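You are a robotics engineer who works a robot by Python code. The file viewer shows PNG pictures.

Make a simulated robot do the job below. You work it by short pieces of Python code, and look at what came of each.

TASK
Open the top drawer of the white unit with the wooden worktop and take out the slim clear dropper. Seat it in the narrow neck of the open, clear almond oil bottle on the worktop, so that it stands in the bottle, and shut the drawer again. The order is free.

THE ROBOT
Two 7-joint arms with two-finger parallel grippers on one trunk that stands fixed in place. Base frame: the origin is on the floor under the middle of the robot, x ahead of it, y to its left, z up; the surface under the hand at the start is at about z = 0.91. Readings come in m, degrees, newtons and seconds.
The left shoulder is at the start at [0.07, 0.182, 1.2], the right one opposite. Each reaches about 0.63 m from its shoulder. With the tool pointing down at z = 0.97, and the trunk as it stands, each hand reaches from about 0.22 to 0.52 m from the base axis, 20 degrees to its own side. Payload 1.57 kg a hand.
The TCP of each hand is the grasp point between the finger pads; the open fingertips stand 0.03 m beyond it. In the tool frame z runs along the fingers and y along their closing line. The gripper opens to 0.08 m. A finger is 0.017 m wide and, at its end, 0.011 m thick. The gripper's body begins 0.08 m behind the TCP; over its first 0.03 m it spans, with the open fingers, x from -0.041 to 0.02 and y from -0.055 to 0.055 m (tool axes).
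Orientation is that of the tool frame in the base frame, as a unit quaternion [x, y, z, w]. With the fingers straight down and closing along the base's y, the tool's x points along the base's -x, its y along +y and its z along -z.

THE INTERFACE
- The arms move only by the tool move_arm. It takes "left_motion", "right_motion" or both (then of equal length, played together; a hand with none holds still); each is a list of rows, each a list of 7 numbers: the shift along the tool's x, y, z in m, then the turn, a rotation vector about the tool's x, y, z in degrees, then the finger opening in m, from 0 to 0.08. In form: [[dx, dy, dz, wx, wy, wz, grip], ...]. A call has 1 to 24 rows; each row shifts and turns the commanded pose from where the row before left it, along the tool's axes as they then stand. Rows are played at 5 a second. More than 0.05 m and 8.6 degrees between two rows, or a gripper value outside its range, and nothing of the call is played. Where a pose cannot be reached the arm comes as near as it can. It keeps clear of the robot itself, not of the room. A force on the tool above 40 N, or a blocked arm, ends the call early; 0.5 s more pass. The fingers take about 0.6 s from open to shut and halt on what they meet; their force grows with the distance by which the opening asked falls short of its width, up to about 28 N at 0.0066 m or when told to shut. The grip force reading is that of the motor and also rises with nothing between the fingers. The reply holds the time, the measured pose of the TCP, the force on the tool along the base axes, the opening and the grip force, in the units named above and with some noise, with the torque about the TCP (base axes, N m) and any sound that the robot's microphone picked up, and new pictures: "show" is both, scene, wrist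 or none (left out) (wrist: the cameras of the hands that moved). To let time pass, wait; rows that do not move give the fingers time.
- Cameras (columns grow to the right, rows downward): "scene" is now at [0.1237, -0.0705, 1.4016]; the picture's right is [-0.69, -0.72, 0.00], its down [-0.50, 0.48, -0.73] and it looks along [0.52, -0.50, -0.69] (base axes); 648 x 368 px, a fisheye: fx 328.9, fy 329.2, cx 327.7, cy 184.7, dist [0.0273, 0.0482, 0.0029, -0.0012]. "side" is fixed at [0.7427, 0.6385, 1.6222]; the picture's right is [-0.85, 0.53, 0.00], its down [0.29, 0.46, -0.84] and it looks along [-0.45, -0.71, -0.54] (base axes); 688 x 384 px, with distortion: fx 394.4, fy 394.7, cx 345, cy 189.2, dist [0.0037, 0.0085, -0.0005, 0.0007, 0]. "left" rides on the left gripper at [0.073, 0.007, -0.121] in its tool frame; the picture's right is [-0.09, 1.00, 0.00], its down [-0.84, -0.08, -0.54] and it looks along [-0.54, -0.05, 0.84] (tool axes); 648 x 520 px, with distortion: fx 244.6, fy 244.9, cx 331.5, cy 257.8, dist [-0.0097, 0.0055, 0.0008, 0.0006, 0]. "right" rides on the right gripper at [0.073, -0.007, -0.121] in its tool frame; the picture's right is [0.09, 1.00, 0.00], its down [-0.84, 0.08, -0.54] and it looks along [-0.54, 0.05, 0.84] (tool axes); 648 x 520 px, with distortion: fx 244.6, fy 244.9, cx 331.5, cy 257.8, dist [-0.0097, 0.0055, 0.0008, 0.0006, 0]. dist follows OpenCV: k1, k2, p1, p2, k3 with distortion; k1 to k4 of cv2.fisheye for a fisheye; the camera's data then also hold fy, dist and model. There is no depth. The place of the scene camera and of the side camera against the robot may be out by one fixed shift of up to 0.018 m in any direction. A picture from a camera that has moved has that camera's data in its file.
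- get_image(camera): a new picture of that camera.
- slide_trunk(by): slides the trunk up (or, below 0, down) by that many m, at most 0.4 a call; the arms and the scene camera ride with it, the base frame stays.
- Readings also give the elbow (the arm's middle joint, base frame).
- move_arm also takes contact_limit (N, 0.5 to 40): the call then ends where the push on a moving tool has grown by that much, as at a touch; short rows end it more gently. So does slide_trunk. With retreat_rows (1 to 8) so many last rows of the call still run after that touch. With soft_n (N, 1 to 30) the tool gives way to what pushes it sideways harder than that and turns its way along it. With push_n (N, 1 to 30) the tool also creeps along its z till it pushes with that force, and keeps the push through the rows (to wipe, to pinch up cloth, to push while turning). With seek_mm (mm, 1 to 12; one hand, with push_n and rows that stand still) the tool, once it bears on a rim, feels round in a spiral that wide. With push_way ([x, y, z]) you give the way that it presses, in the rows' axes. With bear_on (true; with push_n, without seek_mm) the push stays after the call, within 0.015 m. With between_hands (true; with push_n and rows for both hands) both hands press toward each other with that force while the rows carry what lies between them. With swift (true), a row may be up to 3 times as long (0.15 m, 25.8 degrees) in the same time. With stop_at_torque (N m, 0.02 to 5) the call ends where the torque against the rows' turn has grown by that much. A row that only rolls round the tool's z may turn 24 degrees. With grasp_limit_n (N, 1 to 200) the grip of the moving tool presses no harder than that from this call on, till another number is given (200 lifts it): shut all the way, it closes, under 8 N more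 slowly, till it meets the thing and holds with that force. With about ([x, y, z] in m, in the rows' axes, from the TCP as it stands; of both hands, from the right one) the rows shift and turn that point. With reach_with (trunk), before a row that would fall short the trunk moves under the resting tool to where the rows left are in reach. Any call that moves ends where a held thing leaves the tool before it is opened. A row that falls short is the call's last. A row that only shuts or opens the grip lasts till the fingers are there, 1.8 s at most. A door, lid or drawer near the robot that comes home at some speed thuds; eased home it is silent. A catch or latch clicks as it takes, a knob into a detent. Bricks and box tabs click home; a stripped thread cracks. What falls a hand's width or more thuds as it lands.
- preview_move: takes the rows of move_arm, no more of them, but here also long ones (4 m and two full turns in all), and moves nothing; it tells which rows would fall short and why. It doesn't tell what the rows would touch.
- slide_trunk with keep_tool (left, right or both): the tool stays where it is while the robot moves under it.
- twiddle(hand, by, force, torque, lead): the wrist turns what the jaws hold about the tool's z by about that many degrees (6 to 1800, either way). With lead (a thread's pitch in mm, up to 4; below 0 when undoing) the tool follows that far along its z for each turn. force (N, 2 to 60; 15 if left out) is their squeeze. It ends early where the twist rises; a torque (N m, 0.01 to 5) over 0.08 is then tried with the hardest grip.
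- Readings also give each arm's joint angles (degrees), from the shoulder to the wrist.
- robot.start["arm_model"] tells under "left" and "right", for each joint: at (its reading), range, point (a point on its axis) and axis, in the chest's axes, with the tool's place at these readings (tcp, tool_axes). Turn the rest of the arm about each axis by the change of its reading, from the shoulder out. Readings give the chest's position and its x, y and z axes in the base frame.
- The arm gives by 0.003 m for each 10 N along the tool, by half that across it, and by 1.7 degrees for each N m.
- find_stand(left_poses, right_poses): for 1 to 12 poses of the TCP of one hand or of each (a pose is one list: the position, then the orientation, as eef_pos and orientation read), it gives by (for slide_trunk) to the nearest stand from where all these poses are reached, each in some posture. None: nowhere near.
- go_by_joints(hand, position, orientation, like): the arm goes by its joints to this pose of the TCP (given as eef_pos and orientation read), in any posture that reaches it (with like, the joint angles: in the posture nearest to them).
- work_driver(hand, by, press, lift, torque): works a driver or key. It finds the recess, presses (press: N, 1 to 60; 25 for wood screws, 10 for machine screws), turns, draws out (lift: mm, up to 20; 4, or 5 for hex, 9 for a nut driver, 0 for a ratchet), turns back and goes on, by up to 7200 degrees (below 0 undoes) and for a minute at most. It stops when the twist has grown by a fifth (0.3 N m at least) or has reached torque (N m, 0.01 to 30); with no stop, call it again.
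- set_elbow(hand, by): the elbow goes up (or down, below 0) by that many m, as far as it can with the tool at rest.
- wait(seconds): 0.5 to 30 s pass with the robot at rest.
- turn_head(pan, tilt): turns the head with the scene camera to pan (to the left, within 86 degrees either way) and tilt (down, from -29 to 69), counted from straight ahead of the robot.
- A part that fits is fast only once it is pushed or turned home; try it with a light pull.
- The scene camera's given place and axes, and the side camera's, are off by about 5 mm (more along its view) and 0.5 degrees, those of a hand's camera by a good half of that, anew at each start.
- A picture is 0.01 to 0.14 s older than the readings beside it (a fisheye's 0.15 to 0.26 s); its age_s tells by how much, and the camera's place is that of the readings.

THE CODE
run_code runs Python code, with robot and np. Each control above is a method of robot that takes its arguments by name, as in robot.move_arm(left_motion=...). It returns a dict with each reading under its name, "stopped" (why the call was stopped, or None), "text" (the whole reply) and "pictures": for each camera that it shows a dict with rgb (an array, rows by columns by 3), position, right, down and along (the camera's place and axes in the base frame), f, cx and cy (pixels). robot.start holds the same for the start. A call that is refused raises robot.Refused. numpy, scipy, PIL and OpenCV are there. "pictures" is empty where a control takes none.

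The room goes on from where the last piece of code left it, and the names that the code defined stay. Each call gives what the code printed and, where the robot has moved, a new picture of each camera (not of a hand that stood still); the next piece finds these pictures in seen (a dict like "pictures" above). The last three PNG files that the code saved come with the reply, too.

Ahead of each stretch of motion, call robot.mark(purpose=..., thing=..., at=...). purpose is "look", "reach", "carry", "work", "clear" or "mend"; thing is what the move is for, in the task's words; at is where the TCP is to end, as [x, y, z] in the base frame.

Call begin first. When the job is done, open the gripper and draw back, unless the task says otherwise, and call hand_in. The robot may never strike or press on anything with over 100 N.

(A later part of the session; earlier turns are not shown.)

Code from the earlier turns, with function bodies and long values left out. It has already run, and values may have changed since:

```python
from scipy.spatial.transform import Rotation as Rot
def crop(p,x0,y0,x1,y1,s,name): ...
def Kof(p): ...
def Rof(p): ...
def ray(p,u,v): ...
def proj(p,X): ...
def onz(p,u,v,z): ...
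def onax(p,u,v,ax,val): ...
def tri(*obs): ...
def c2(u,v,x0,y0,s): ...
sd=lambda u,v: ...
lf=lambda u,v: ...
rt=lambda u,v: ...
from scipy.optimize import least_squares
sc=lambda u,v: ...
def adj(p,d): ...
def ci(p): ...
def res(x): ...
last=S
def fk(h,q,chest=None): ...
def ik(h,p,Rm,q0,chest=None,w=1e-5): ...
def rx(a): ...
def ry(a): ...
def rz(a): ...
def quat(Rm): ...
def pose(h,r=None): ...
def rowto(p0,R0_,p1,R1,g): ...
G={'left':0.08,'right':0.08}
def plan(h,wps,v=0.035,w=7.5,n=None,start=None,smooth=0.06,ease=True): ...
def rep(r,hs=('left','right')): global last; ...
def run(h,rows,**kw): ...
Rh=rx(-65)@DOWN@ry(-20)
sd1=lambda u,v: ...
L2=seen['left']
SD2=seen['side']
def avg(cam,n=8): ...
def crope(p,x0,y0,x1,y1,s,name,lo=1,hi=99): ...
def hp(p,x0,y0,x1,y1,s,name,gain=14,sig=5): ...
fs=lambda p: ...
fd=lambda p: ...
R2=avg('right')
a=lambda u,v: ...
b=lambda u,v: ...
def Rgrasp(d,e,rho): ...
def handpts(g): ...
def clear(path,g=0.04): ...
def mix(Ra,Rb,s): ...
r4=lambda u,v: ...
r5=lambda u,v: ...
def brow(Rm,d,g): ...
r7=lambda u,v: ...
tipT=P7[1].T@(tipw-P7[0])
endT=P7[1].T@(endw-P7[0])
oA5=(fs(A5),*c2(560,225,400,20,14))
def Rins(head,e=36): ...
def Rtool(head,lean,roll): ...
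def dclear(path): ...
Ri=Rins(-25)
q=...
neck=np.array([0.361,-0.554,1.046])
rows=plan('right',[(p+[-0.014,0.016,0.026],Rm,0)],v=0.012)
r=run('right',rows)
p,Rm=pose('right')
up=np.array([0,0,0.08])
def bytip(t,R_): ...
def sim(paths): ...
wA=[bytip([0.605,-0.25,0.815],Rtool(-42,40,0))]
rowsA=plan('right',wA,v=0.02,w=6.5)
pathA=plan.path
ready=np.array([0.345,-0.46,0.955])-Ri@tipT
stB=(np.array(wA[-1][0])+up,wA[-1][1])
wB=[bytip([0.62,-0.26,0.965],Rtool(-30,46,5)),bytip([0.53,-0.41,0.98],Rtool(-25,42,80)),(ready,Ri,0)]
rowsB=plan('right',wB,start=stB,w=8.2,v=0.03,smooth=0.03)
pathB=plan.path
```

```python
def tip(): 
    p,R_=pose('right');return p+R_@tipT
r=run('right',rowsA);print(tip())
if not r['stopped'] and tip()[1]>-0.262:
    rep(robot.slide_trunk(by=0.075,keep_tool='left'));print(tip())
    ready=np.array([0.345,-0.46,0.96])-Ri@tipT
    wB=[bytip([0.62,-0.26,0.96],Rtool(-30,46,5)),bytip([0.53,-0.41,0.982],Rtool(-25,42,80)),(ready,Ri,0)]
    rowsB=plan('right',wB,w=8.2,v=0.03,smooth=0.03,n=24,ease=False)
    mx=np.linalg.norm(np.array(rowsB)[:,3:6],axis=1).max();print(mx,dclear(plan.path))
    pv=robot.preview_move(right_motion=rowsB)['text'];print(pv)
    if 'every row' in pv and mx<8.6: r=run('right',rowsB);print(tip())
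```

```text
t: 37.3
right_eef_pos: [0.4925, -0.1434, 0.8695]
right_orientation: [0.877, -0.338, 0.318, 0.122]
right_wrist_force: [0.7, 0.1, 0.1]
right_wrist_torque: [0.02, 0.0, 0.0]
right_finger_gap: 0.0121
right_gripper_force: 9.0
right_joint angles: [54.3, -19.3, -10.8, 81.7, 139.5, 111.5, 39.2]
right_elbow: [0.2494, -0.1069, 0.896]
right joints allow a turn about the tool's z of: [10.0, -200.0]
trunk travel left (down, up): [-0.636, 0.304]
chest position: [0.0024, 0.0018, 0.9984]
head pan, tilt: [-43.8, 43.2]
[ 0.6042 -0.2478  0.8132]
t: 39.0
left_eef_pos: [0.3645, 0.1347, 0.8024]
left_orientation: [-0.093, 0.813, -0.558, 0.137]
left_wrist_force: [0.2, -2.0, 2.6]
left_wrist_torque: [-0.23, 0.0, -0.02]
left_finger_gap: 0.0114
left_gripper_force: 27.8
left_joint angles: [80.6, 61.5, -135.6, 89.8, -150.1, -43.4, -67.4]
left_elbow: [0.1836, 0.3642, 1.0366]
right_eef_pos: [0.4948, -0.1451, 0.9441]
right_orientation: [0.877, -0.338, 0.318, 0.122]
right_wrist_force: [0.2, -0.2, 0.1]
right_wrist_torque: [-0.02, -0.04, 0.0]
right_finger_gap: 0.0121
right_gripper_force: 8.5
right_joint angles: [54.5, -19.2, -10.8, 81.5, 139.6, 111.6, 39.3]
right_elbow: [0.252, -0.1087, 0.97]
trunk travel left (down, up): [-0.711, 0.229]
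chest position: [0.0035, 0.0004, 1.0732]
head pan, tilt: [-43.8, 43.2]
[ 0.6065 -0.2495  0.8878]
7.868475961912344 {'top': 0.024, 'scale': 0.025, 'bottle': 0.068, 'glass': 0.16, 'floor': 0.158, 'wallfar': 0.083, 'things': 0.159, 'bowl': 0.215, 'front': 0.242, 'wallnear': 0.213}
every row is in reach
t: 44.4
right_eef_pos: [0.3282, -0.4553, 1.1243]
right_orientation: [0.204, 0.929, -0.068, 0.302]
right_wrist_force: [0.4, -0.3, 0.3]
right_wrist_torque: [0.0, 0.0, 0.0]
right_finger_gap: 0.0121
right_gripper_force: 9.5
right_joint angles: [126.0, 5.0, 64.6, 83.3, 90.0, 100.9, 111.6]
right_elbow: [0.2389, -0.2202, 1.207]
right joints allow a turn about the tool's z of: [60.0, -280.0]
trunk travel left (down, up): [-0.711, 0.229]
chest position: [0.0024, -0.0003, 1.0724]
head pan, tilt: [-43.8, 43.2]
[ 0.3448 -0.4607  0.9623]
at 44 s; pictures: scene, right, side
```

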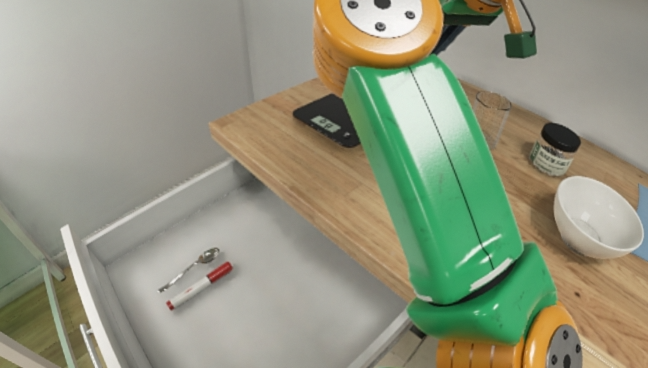

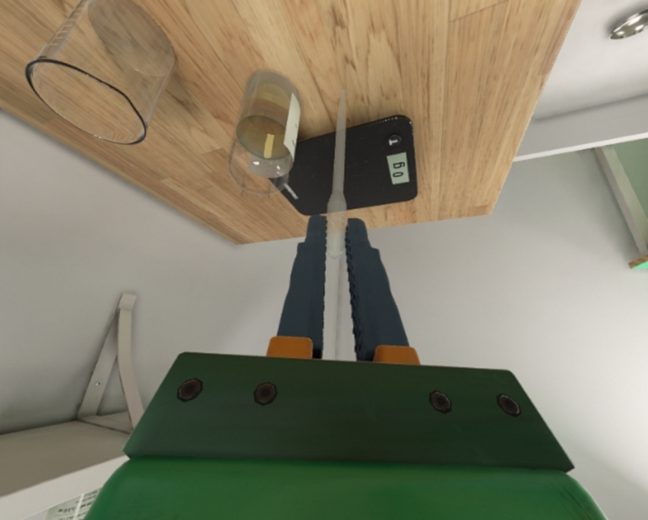

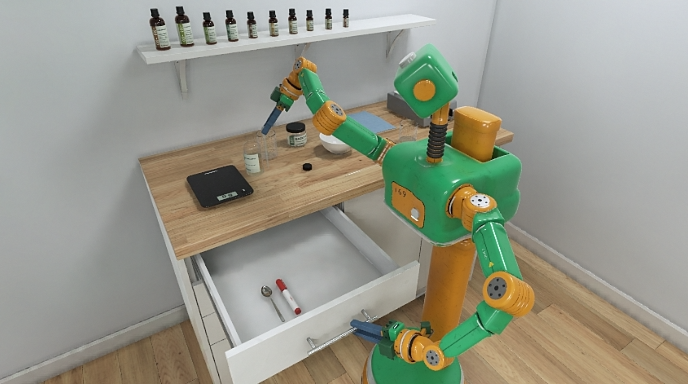

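```python
R8=avg('right',12);P8=pose('right');B8=fd(avg('side',12))
lp=np.array([0.3645,0.1347,0.8024]);lR=Rot.from_quat([-0.093,0.813,-0.558,0.137]).as_matrix()
if 'left_eef_pos' in last: lp,lR=pose('left')
print(lp)
tgt=np.array([0.3645,-0.25,0.8015])
rows=plan('left',[(tgt,lR,0)],start=(lp,lR),n=24)
pv=robot.preview_move(left_motion=[brow(lR,[0,-0.0203,0],0)]*20)['text'];print(pv)
if 'every row' in pv:
    robot.mark(purpose='work',thing='top drawer',at=[0.3645,-0.267,0.802])
    r=run('left',rows,soft_n=6)
    if not r['stopped']:
        lp,lR=pose('left')
        r=run('left',[brow(lR,[0,-0.003,0],0)]*int(np.ceil((lp[1]+0.272)/0.003)),contact_limit=10)
```

```text
[0.3645 0.1348 0.8024]
left hand would fall short: row 20 (row 20: the arm would meet the robot's body; short by 0.011 m and 0.0 degrees; the last pose is in reach with the trunk moved by -0.05 m; with reach_with the robot looks for a place from which the rows are in reach)
at 44 s; pictures: scene, side
```

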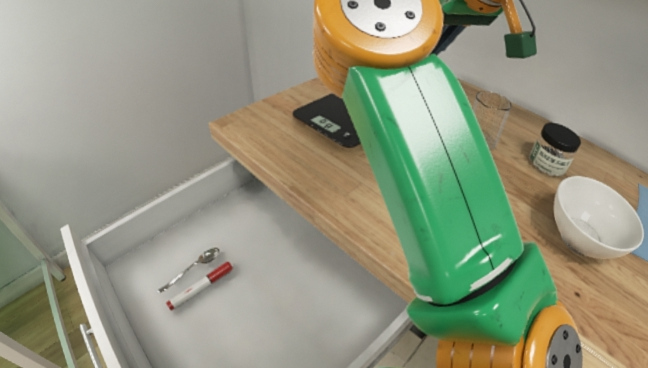

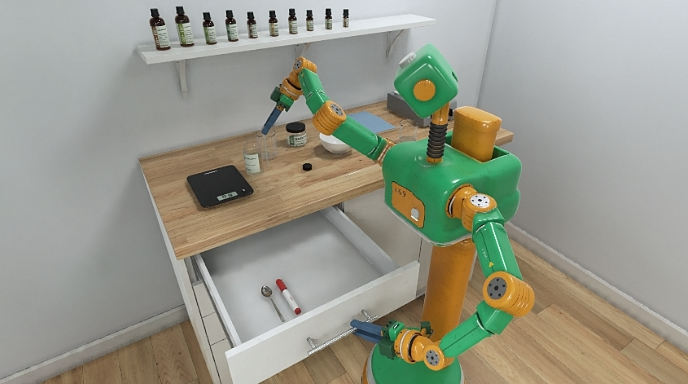

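```python
barT=np.array([0,0,0.012]);bar=lp+lR@barT;print(bar,lR[:,2])
for dt in(-8,-4,0,3.5,7):
  for yw in(0,2):
    Re=rx(dt)@lR@ry(-yw)
    e=np.array([bar[0],-0.280,bar[2]])-Re@barT
    print(dt,yw,robot.preview_move(left_motion=plan('left',[(e,Re,0)],start=(lp,lR),n=24))['text'][:130])
```

```text
[0.3684 0.1242 0.7983] [ 0.327  -0.8811 -0.3416]
-8 0 left hand would fall short: row 24 (row 24: the arm would meet the robot's body; short by 0.007 m and 0.0 degrees; the last pose i
-8 2 left hand would fall short: row 23 (row 23: the arm would meet the robot's body; short by 0.006 m and 0.0 degrees; the last pose i
-4 0 left hand would fall short: row 24 (row 24: the arm would meet the robot's body; short by 0.006 m and 0.0 degrees; the last pose i
-4 2 left hand would fall short: row 23, 24 (row 23: the arm would meet the robot's body; short by 0.01 m and 0.0 degrees; the last pos
0 0 every row is in reach
0 2 left hand would fall short: row 23 (row 23: the arm would meet the robot's body; short by 0.012 m and 0.0 degrees; the last pose i
3.5 0 every row is in reach
3.5 2 left hand would fall short: row 23 (row 23: the arm would meet the robot's body; short by 0.011 m and 0.0 degrees; another posture
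7 0 every row is in reach
7 2 left hand would fall short: row 23 (row 23: the arm would meet the robot's body; short by 0.008 m and 0.0 degrees; the last pose i
at 44 s; pictures: scene, side
```

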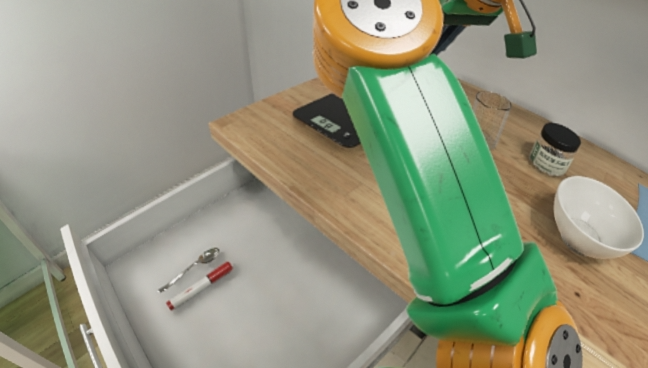

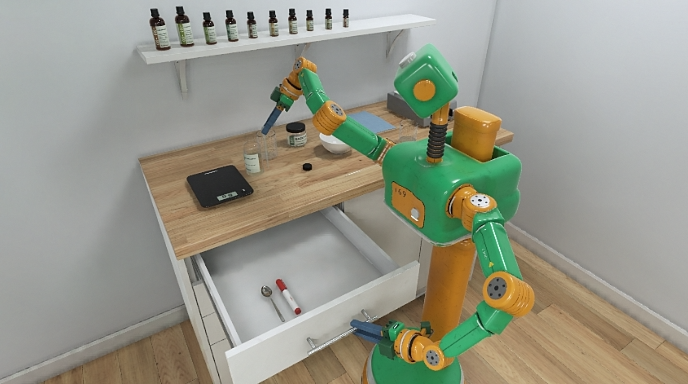

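```python
Re=rx(3.5)@lR;e=np.array([bar[0],-0.260,bar[2]-0.0007])-Re@barT
robot.mark(purpose='work',thing='top drawer',at=[0.3645,-0.267,0.802])
r=run('left',plan('left',[(e,Re,0)],start=(lp,lR),n=24),soft_n=6)
if not r['stopped']:
    lp,lR=pose('left')
    rows=[brow(lR,[0,-0.003,0],0)]*int(np.ceil((lp[1]+0.271)/0.003))
    print(robot.preview_move(left_motion=rows)['text'])
    r=run('left',rows,contact_limit=10)
```

```text
t: 49.7
left_eef_pos: [0.363, -0.2503, 0.8019]
left_orientation: [-0.106, 0.825, -0.529, 0.166]
left_wrist_force: [-5.0, 1.9, 6.1]
left_wrist_torque: [-0.19, -0.1, 0.06]
left_finger_gap: 0.0114
left_gripper_force: 27.9
left_joint angles: [35.7, -14.1, -71.2, 62.4, -158.1, 21.0, -92.3]
left_elbow: [0.1968, 0.1072, 0.9102]
left joints allow a turn about the tool's z of: [90.0, 0.0]
trunk travel left (down, up): [-0.711, 0.229]
chest position: [0.0003, -0.0007, 1.0728]
head pan, tilt: [-43.8, 43.2]
left hand would fall short: row 3, 6, 7 (row 3: the arm would meet the robot's body; short by 0.003 m and 0.0 degrees; another posture of the arm reaches the last pose; with reach_with the robot looks for a place from which the rows are in reach)
t: 51.0
left_eef_pos: [0.363, -0.2588, 0.8025]
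left_orientation: [-0.107, 0.826, -0.528, 0.166]
left_wrist_force: [-4.4, -3.4, 4.1]
left_wrist_torque: [-0.06, -0.05, 0.07]
left_finger_gap: 0.0114
left_gripper_force: 27.9
left_joint angles: [39.0, -15.6, -75.7, 59.0, -160.7, 18.8, -84.1]
left_elbow: [0.2034, 0.1011, 0.916]
left hand out of reach, approached as far as the arm can: row 4 (row 4: the arm would meet the robot's body; short by 0.003 m and 0.0 degrees)
left joints allow a turn about the tool's z of: [90.0, 0.0]
trunk travel left (down, up): [-0.711, 0.229]
chest position: [0.0008, -0.0025, 1.074]
head pan, tilt: [-43.8, 43.2]
at 51 s; pictures: scene, left, side
```

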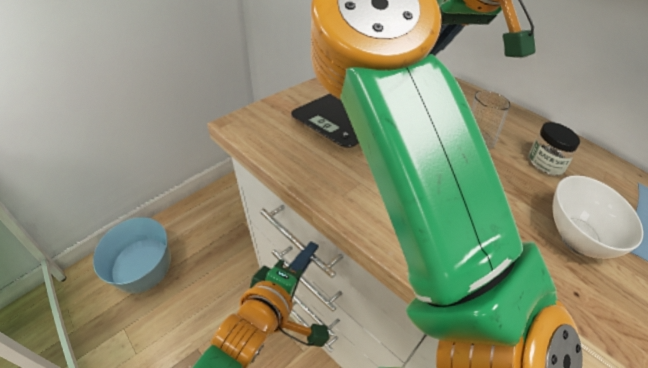

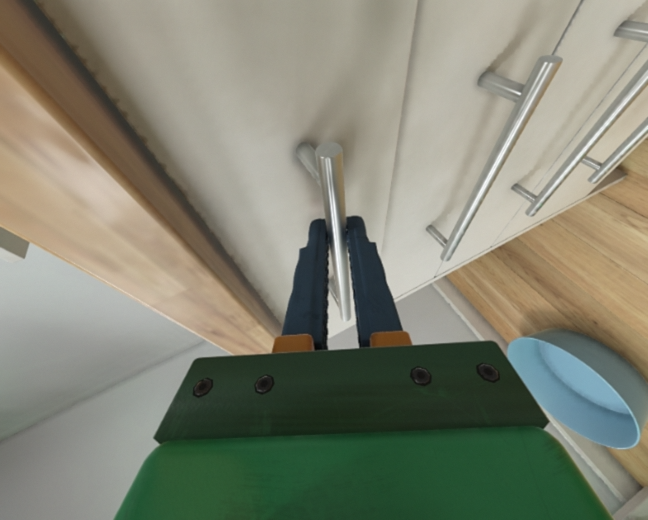

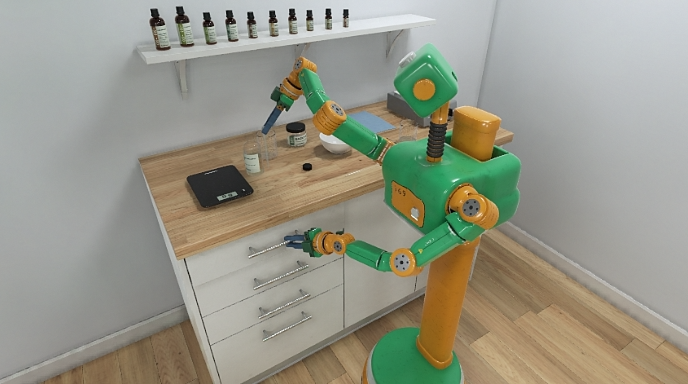

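```python
lp,lR=pose('left');bar=lp+lR@barT;print(bar,lR[:,2],Rh[:,2])
for dt in(-4,0):
  for yw in(0,3,5):
    Re=rx(dt)@lR@ry(yw)
    e=np.array([bar[0],-0.2795,bar[2]])-Re@barT
    print(dt,yw,robot.preview_move(left_motion=plan('left',[(e,Re,0)],n=4,ease=False))['text'][:150])
```

```text
[ 0.3676 -0.2688  0.7979] [ 0.3872 -0.8367 -0.3874] [ 0.342  -0.8517 -0.3971]
-4 0 left hand would fall short: row 3 (row 3: the arm would meet the robot's body; short by 0.003 m and 1.0 degrees; another posture of the arm reaches th
-4 3 every row is in reach
-4 5 every row is in reach
0 0 left hand would fall short: row 3 (row 3: the arm would meet the robot's body; short by 0.003 m and 0.0 degrees; another posture of the arm reaches th
0 3 every row is in reach
0 5 every row is in reach
at 51 s; pictures: scene, side
```

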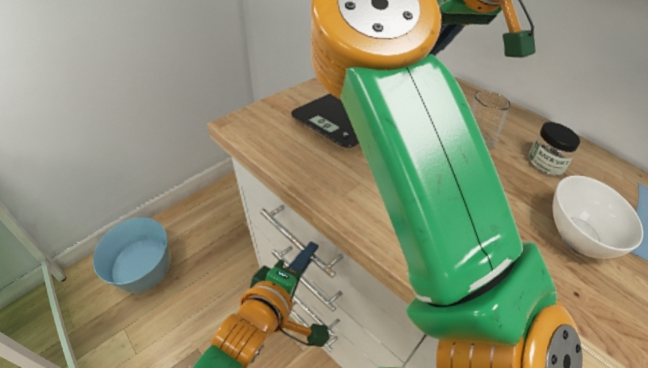

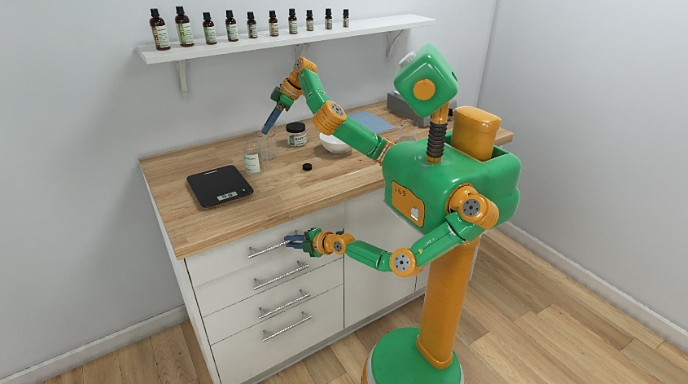

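```python
Re=rx(-2)@lR@ry(4);e=np.array([bar[0],-0.2805,bar[2]])-Re@barT
rows=plan('left',[(e,Re,0)],n=4,ease=False)
pv=robot.preview_move(left_motion=rows)['text'];print(pv)
if 'every row' in pv: r=run('left',rows,contact_limit=16)
```

```text
every row is in reach
t: 52.3
left_eef_pos: [0.3648, -0.2661, 0.8028]
left_orientation: [-0.091, 0.824, -0.542, 0.139]
left_wrist_force: [-4.1, 5.0, 3.3]
left_wrist_torque: [-0.03, 0.05, -0.1]
left_finger_gap: 0.0114
left_gripper_force: 27.9
left_joint angles: [47.4, -17.6, -86.3, 50.5, -144.8, 9.8, -85.0]
left_elbow: [0.2205, 0.0949, 0.9389]
left joints allow a turn about the tool's z of: [110.0, 0.0]
trunk travel left (down, up): [-0.711, 0.229]
chest position: [-0.0001, -0.0007, 1.0728]
head pan, tilt: [-43.8, 43.2]
heard: click
at 52 s; pictures: scene, left, side
```

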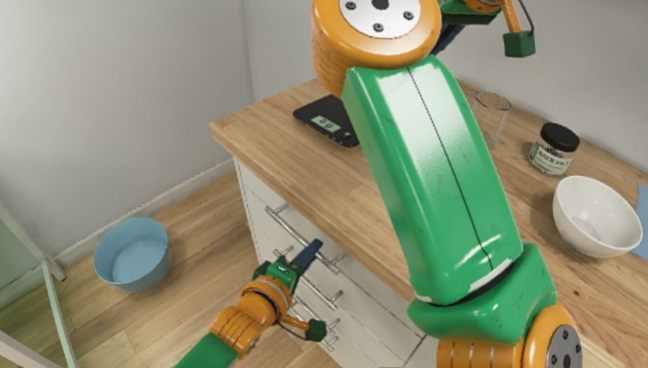

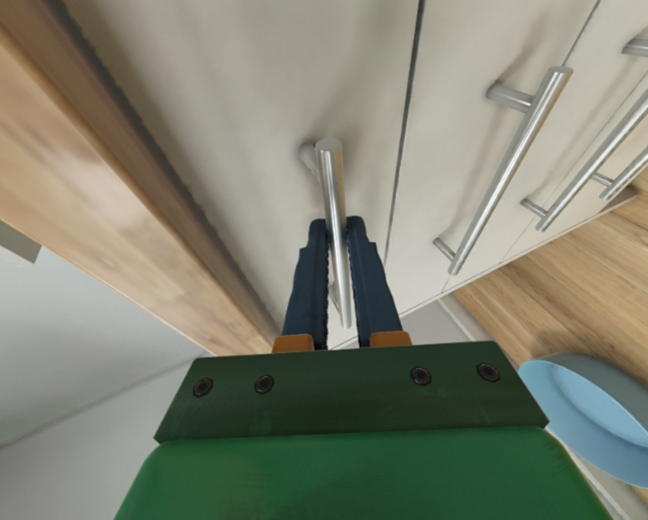

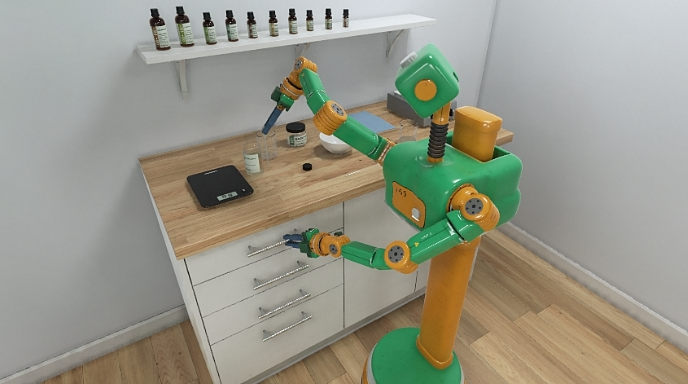

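```python
lp,lR=pose('left');back=lp-0.09*lR[:,2]
robot.mark(purpose='clear',thing='top drawer handle',at=back.tolist())
G['left']=0.03
rows=[[0,0,0,0,0,0,0.03]]+plan('left',[(back,lR,0.05)],v=0.025)
r=run('left',rows)
if not r['stopped'] and pose('left')[0][1]>-0.21:
    robot.mark(purpose='carry',thing='slim clear dropper',at=(neck+[0,0,0.015]-Ri@tipT).tolist())
    rep(robot.slide_trunk(by=0.14));print(tip())
    R9=avg('right',12);L9=avg('left',12);B9=fd(avg('side',12));P9=pose('right')
    crope(R8,210,55,330,215,7,'a.png');crope(R9,220,0,380,150,7,'b.png')
```

```text
t: 54.9
left_eef_pos: [0.3374, -0.1916, 0.8348]
left_orientation: [-0.089, 0.823, -0.543, 0.14]
left_wrist_force: [0.4, 0.1, -0.1]
left_wrist_torque: [0.01, 0.01, 0.0]
left_finger_gap: 0.0508
left_gripper_force: 0.1
left_joint angles: [37.8, 6.9, -75.6, 95.2, -157.1, 30.3, -81.7]
left_elbow: [0.2075, 0.1859, 0.9002]
left joints allow a turn about the tool's z of: [100.0, -90.0]
trunk travel left (down, up): [-0.711, 0.229]
chest position: [0.0013, -0.0019, 1.0733]
head pan, tilt: [-43.8, 43.2]
t: 57.2
left_eef_pos: [0.3377, -0.1923, 0.9737]
left_orientation: [-0.089, 0.823, -0.544, 0.138]
left_wrist_force: [-0.4, 0.4, 1.0]
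left_wrist_torque: [-0.01, 0.02, 0.01]
left_finger_gap: 0.0508
left_gripper_force: 0.1
left_joint angles: [37.9, 6.8, -75.5, 94.9, -156.7, 30.2, -82.1]
left_elbow: [0.2087, 0.1854, 1.0432]
right_eef_pos: [0.328, -0.4559, 1.2632]
right_orientation: [0.204, 0.929, -0.068, 0.301]
right_wrist_force: [-0.4, -0.1, -0.2]
right_wrist_torque: [-0.02, 0.02, -0.01]
right_finger_gap: 0.0121
right_gripper_force: 8.6
right_joint angles: [126.1, 4.7, 64.6, 83.7, 89.8, 100.9, 111.3]
right_elbow: [0.2368, -0.2189, 1.3487]
trunk travel left (down, up): [-0.851, 0.089]
chest position: [0.003, -0.0015, 1.2137]
head pan, tilt: [-43.8, 43.2]
[ 0.3443 -0.4613  1.1012]
at 57 s; pictures: scene, right, left, side, a.png, b.png
```

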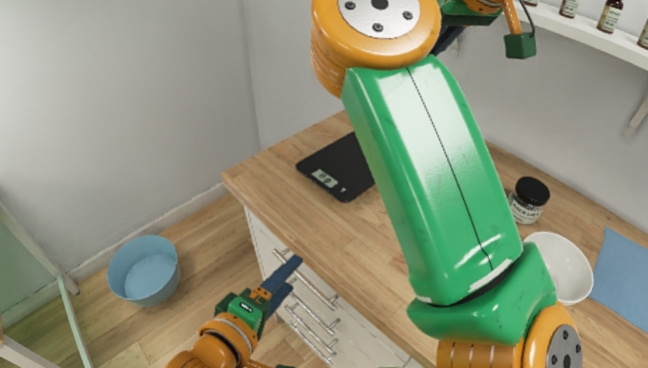

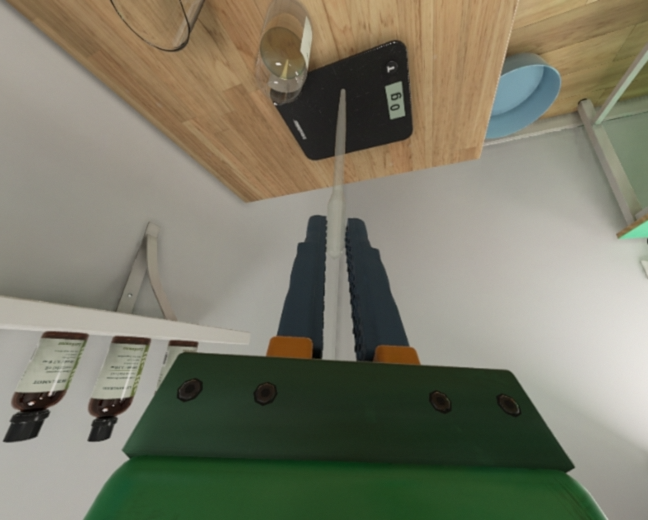

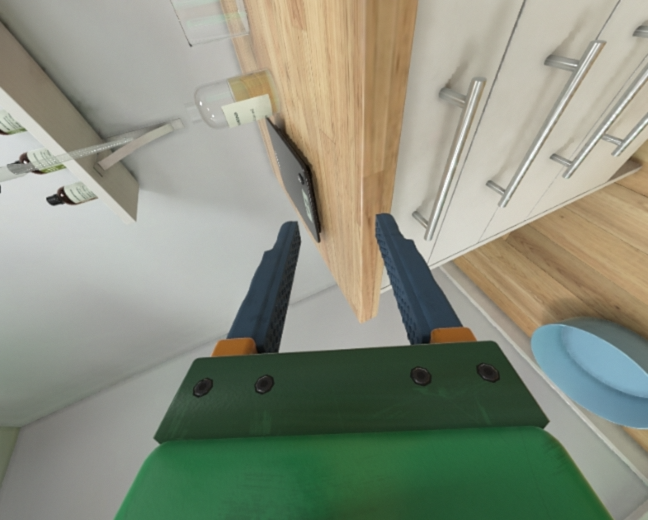

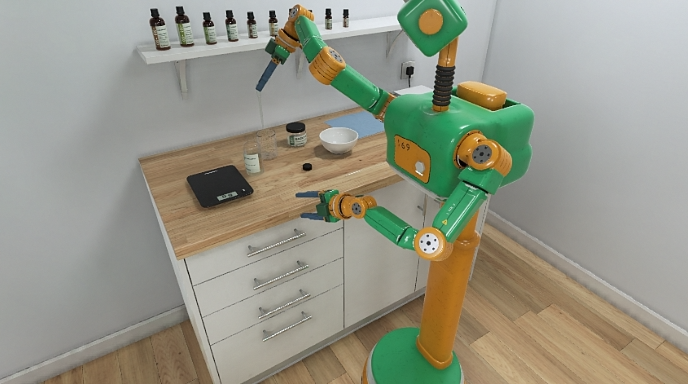

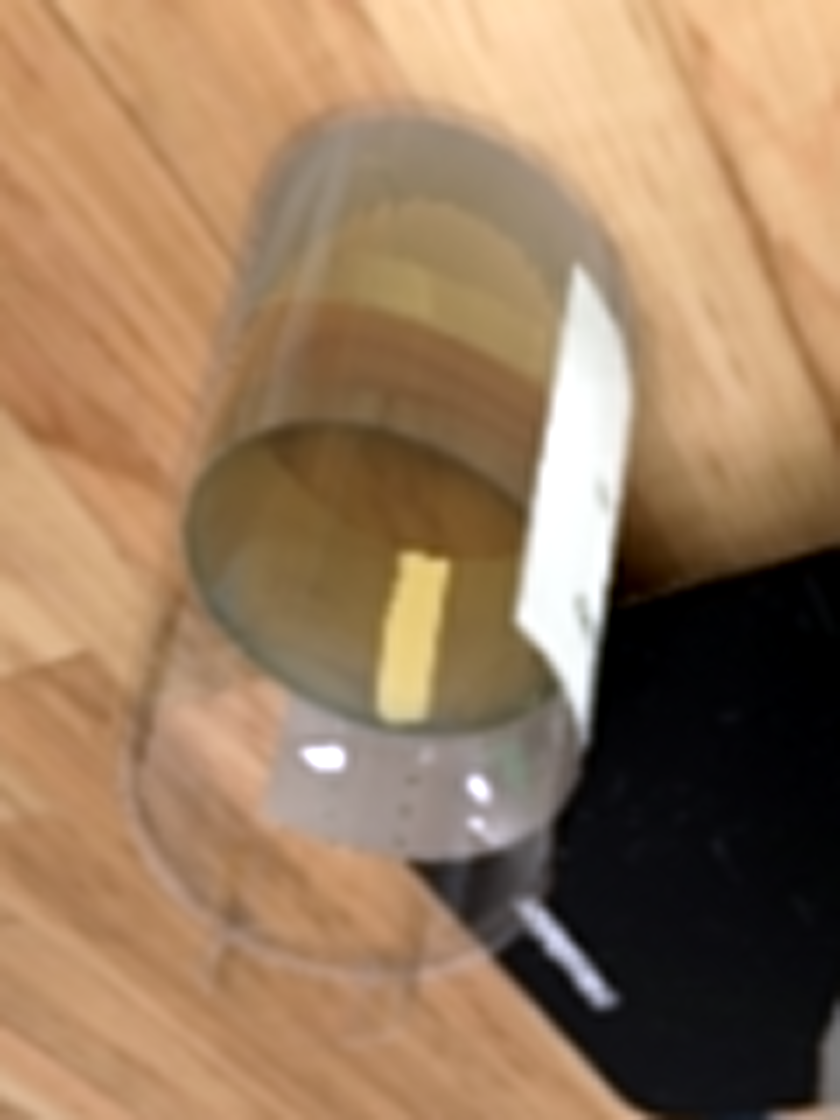

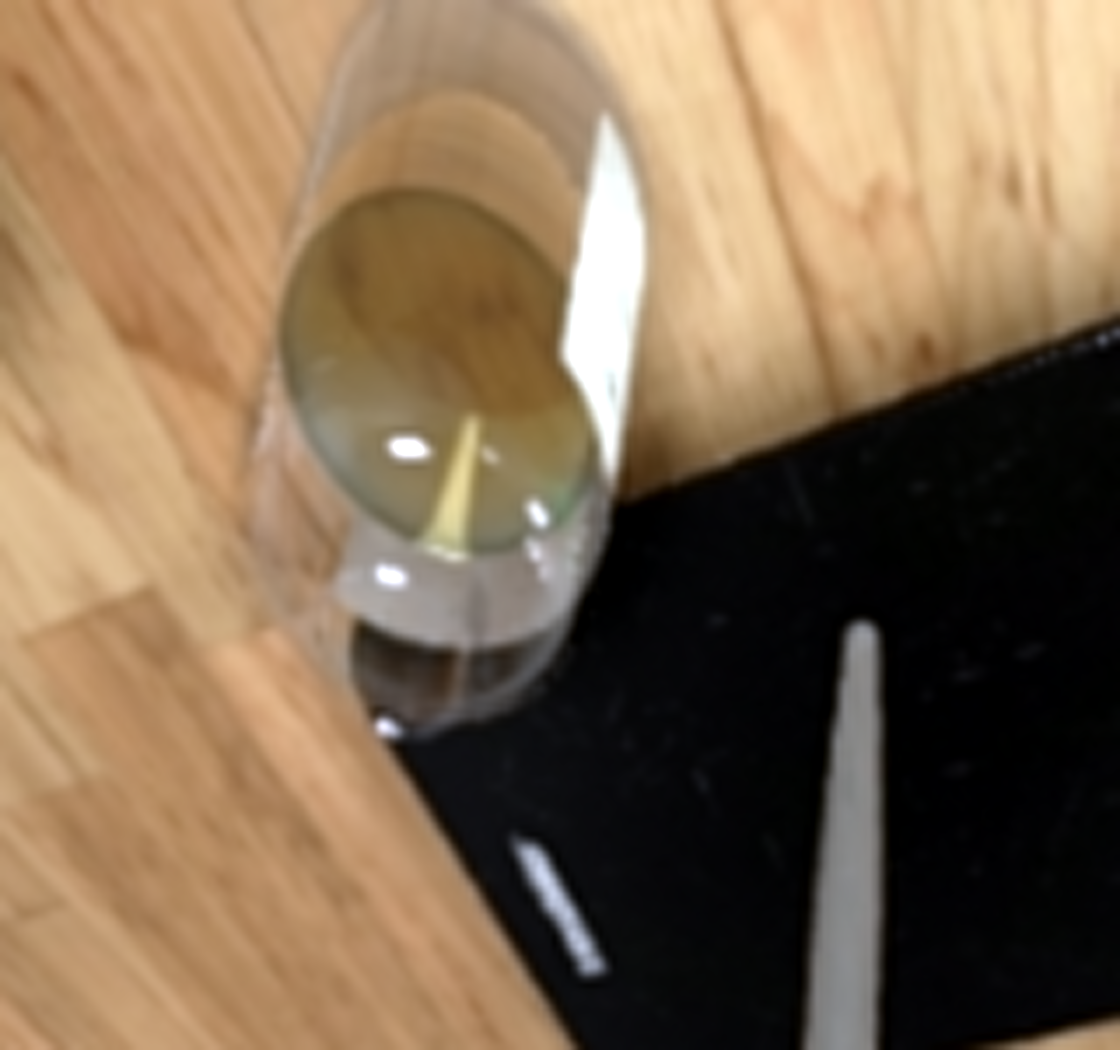

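```python
e8=[(186,525),(205,470),(250,437),(320,422),(400,437),(470,470),(520,510),(200,590),(250,655),(320,702),(420,732),(500,724),(550,695)]
e9=[(282,325),(296,265),(340,210),(410,187),(480,207),(545,262),(295,400),(340,475),(400,530),(480,553),(550,533),(594,460)]
def fit(obs):
    def f(x):
        r=[]
        for p_,uv in obs: r.append(np.linalg.norm(onz(p_,*uv,x[2])[:2]-x[:2])-x[3])
        return np.array(r)
    s=least_squares(f,[0.361,-0.554,0.97,0.027],x_scale=0.01);return s.x,np.abs(s.fun).max()
print(fit([(R8,c2(*u,210,55,7)) for u in e8]+[(R9,c2(*u,220,0,7)) for u in e9]))
print('label corner',tri((R8,*c2(518,622,210,55,7)),(R9,*c2(563,355,220,0,7)),(L2,*c2(578,418,40,40,12)),(L9,221.5,106.5)))
crope(L9,120,55,300,165,7,'a.png');hp(L9,120,75,240,165,10,'b.png',gain=14,sig=3);hp(B9,235,70,295,180,9,'c.png',gain=8,sig=3)
print(proj(L9,tip()),proj(L9,neck),proj(B9,tip()),proj(R9,tip()))
```

```text
(array([ 0.3553, -0.5483,  0.9787,  0.0277]), np.float64(0.0008336220471614163))
label corner (array([ 0.3535, -0.5213,  0.9945]), [0.0006, 0.0027, 0.0008, 0.002])
[[133.8482 137.4615]] [[185.505  112.5879]] [[262.7359 131.2736]] [[344.2095  91.6859]]
at 57 s; pictures: a.png, b.png, c.png
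```

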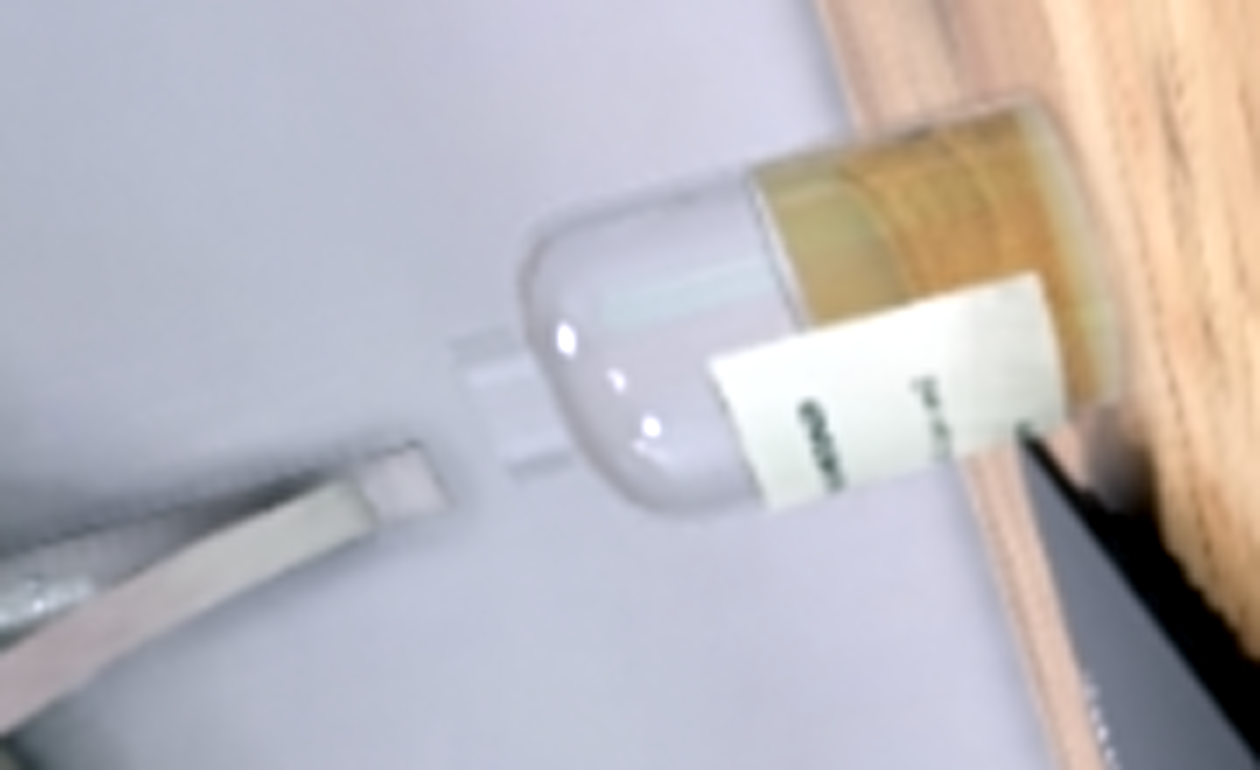

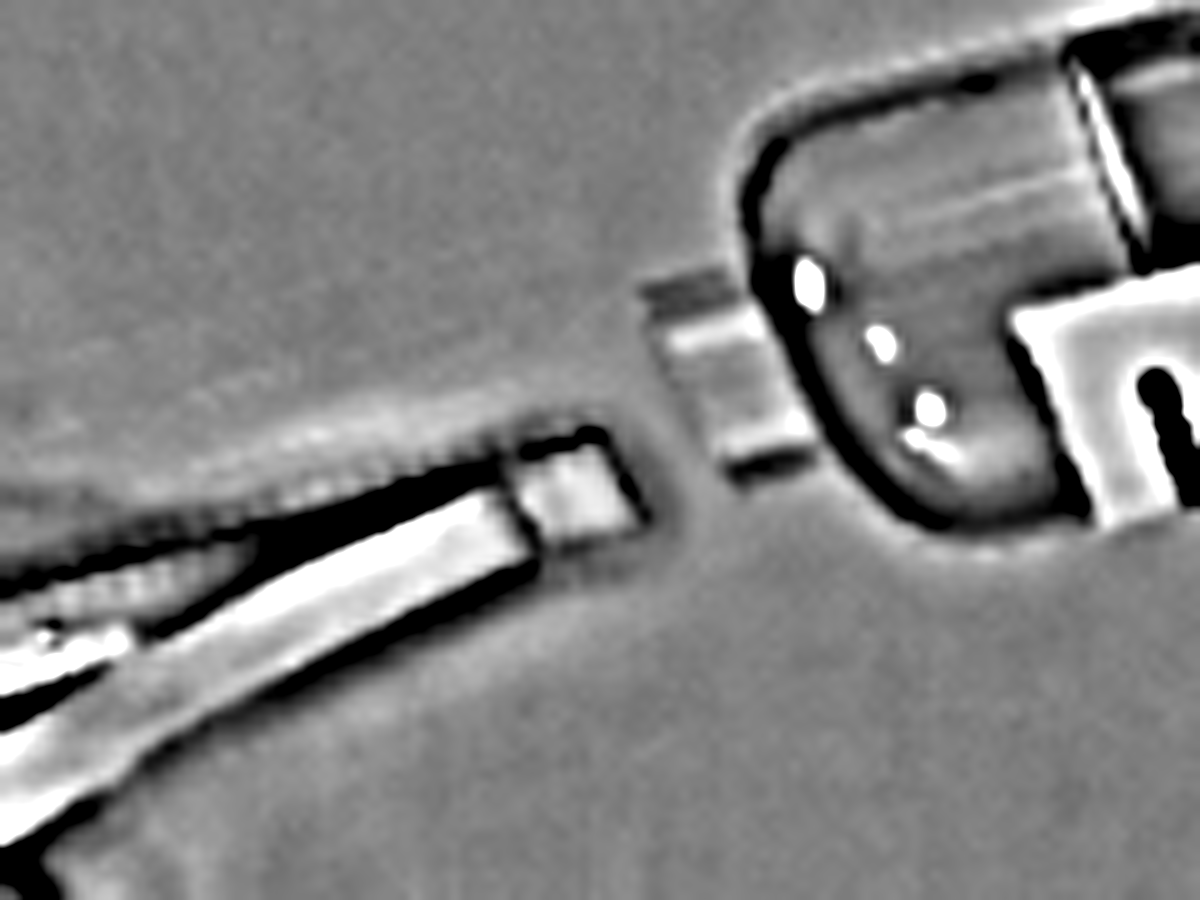

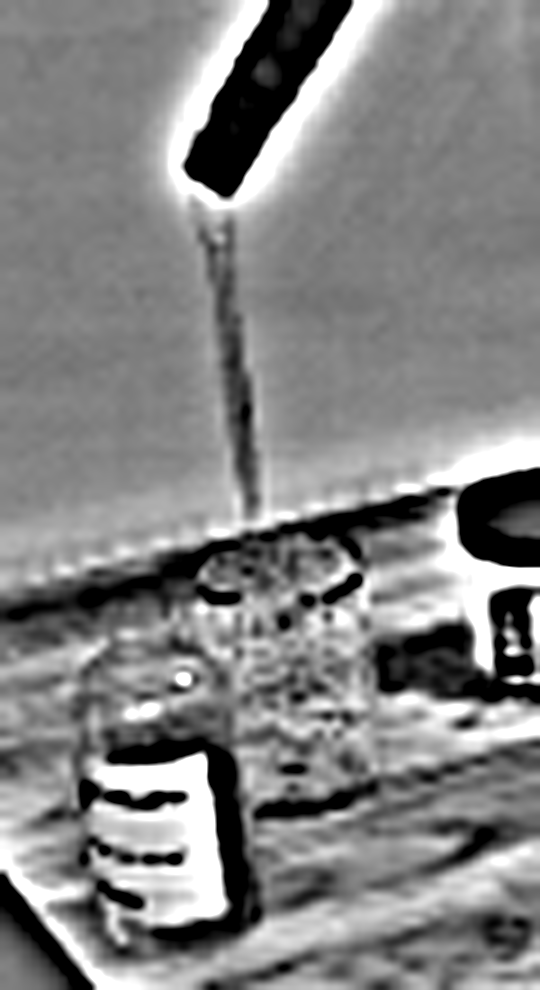

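```python
oL9=(L9,*c2(688,391,120,75,10))
print(tri(oL9,oA5),tri(oL9,(R8,*c2(310,990,210,55,7))),tri(oL9,(R9,*c2(412,668,220,0,7))))
for z in(0.972,0.975,0.978):
    for P_,E,o in((R8,e8,(210,55,7)),(R9,e9,(220,0,7))):
        X=np.array([onz(P_,*c2(*u,*o),z)[:2] for u in E]);s=least_squares(lambda x:np.linalg.norm(X-x[:2],axis=1)-x[2],[0.36,-0.55,0.027]);print(z,s.x)
for y in(-0.548,-0.552):
    print(onax(*oL9,1,y),onax(L9,*c2(1075,55,120,75,10),1,y-0.008))
o,d=ray(*oL9);n_=np.array([d[0],d[1],0]);n_/=np.linalg.norm(n_);C=onax(*oL9,1,-0.551)
def onpl(p_,u,v): 
    o,d=ray(p_,u,v);return o+d*((C-o)@n_)/(d@n_)
for uv in[(638,290),(738,492),(652,325),(722,458),(745,280),(822,460)]:
    X=onpl(L9,*c2(*uv,120,75,10));print(uv,X,np.cross(n_,X-C)[2].round(4))
print('tip',tri((L9,132.7,138.4),(R9,342.6,88.9)),tip())
p,R_=P9;print(R_.T@(R9['position']-p), R_.T@(tri((L9,132.7,138.4),(R9,342.6,88.9))[0]-p))
print('shelf',tri((R9,249,332),(B9,146,57)))
crope(L9,0,110,150,200,8,'a.png')
print((proj(L9,p+np.linspace(endT,tipT,6)@R_.T)-[0,110]+.5)*8)
```

```text
(array([ 0.3641, -0.5588,  1.0433]), [0.0006, 0.0006]) (array([ 0.3625, -0.5527,  1.0428]), [0.0004, 0.0004]) (array([ 0.3615, -0.5492,  1.0426]), [0.0002, 0.0002])
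0.972 [ 0.3606 -0.5528  0.0285]
0.972 [ 0.358  -0.5514  0.0284]
0.975 [ 0.3584 -0.5506  0.0281]
0.975 [ 0.3567 -0.5502  0.0282]
0.978 [ 0.3562 -0.5485  0.0277]
0.978 [ 0.3554 -0.5489  0.0279]
[ 0.3614 -0.548   1.0426] [ 0.336 -0.556  0.973]
[ 0.3626 -0.552   1.0429] [ 0.337  -0.56    0.9727]
(638, 290) [ 0.3499 -0.5547  1.043 ] -0.0129
(738, 492) [ 0.3752 -0.5472  1.0427] 0.0135
(652, 325) [ 0.354  -0.5535  1.0433] -0.0086
(722, 458) [ 0.3708 -0.5485  1.0427] 0.0089
(745, 280) [ 0.3518 -0.5541  1.0288] -0.0109
(822, 460) [ 0.3742 -0.5475  1.0296] 0.0124
tip (array([ 0.3431, -0.4612,  1.1018]), [0.0019, 0.0019]) [ 0.3443 -0.4613  1.1012]
[ 0.0736 -0.0082 -0.1206] [0.0819 0.0021 0.14  ]
shelf (array([ 0.5947, -0.7223,  1.2982]), [0.0091, 0.0091])
[[-280.0849  593.7423]
 [  27.0166  513.7541]
 [ 312.2737  436.9348]
 [ 580.1126  363.0597]
 [ 833.5801  292.0039]
 [1074.7852  223.6918]]
at 57 s; pictures: a.png
```

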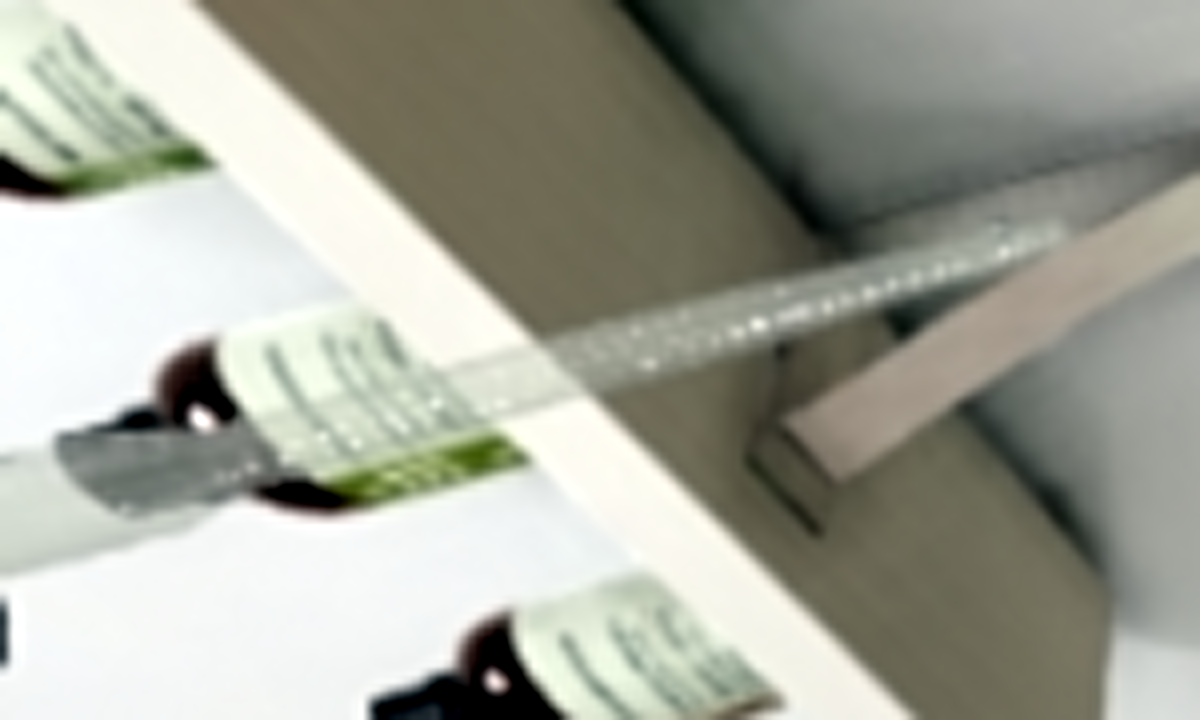

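```python
neck=np.array([0.362,-0.5535,1.043])
tgt=neck+[0,0,0.016]-Ri@tipT
robot.mark(purpose='carry',thing='slim clear dropper',at=tgt.tolist())
rows=plan('right',[(tgt+[-0.002,0.012,0.018],Ri,0),(tgt,Ri,0)],v=0.018,smooth=0.1)
pv=robot.preview_move(right_motion=rows+[brow(Ri,[0,0,-0.02],0)]*7)['text'];print(pv)
if 'every row' in pv:
    r=run('right',rows);print(tip())
    R10=avg('right',12);L10=avg('left',12);B10=fd(avg('side',12))
    crope(R10,290,10,400,130,9,'a.png');hp(L10,120,75,240,165,10,'b.png',gain=14,sig=3);hp(B10,225,70,285,180,9,'c.png',gain=8,sig=3)
```

```text
every row is in reach
t: 60.0
right_eef_pos: [0.3473, -0.5466, 1.2236]
right_orientation: [0.207, 0.928, -0.068, 0.303]
right_wrist_force: [-0.4, 0.7, 0.2]
right_wrist_torque: [-0.02, 0.01, 0.0]
right_finger_gap: 0.0121
right_gripper_force: 9.1
right_joint angles: [125.3, 26.9, 71.9, 55.8, 96.4, 90.6, 118.5]
right_elbow: [0.216, -0.3004, 1.3242]
right joints allow a turn about the tool's z of: [50.0, -290.0]
trunk travel left (down, up): [-0.851, 0.089]
chest position: [0.0028, -0.0018, 1.2137]
head pan, tilt: [-43.8, 43.2]
[ 0.3644 -0.5519  1.0616]
at 60 s; pictures: scene, right, side, a.png, b.png, c.png
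```

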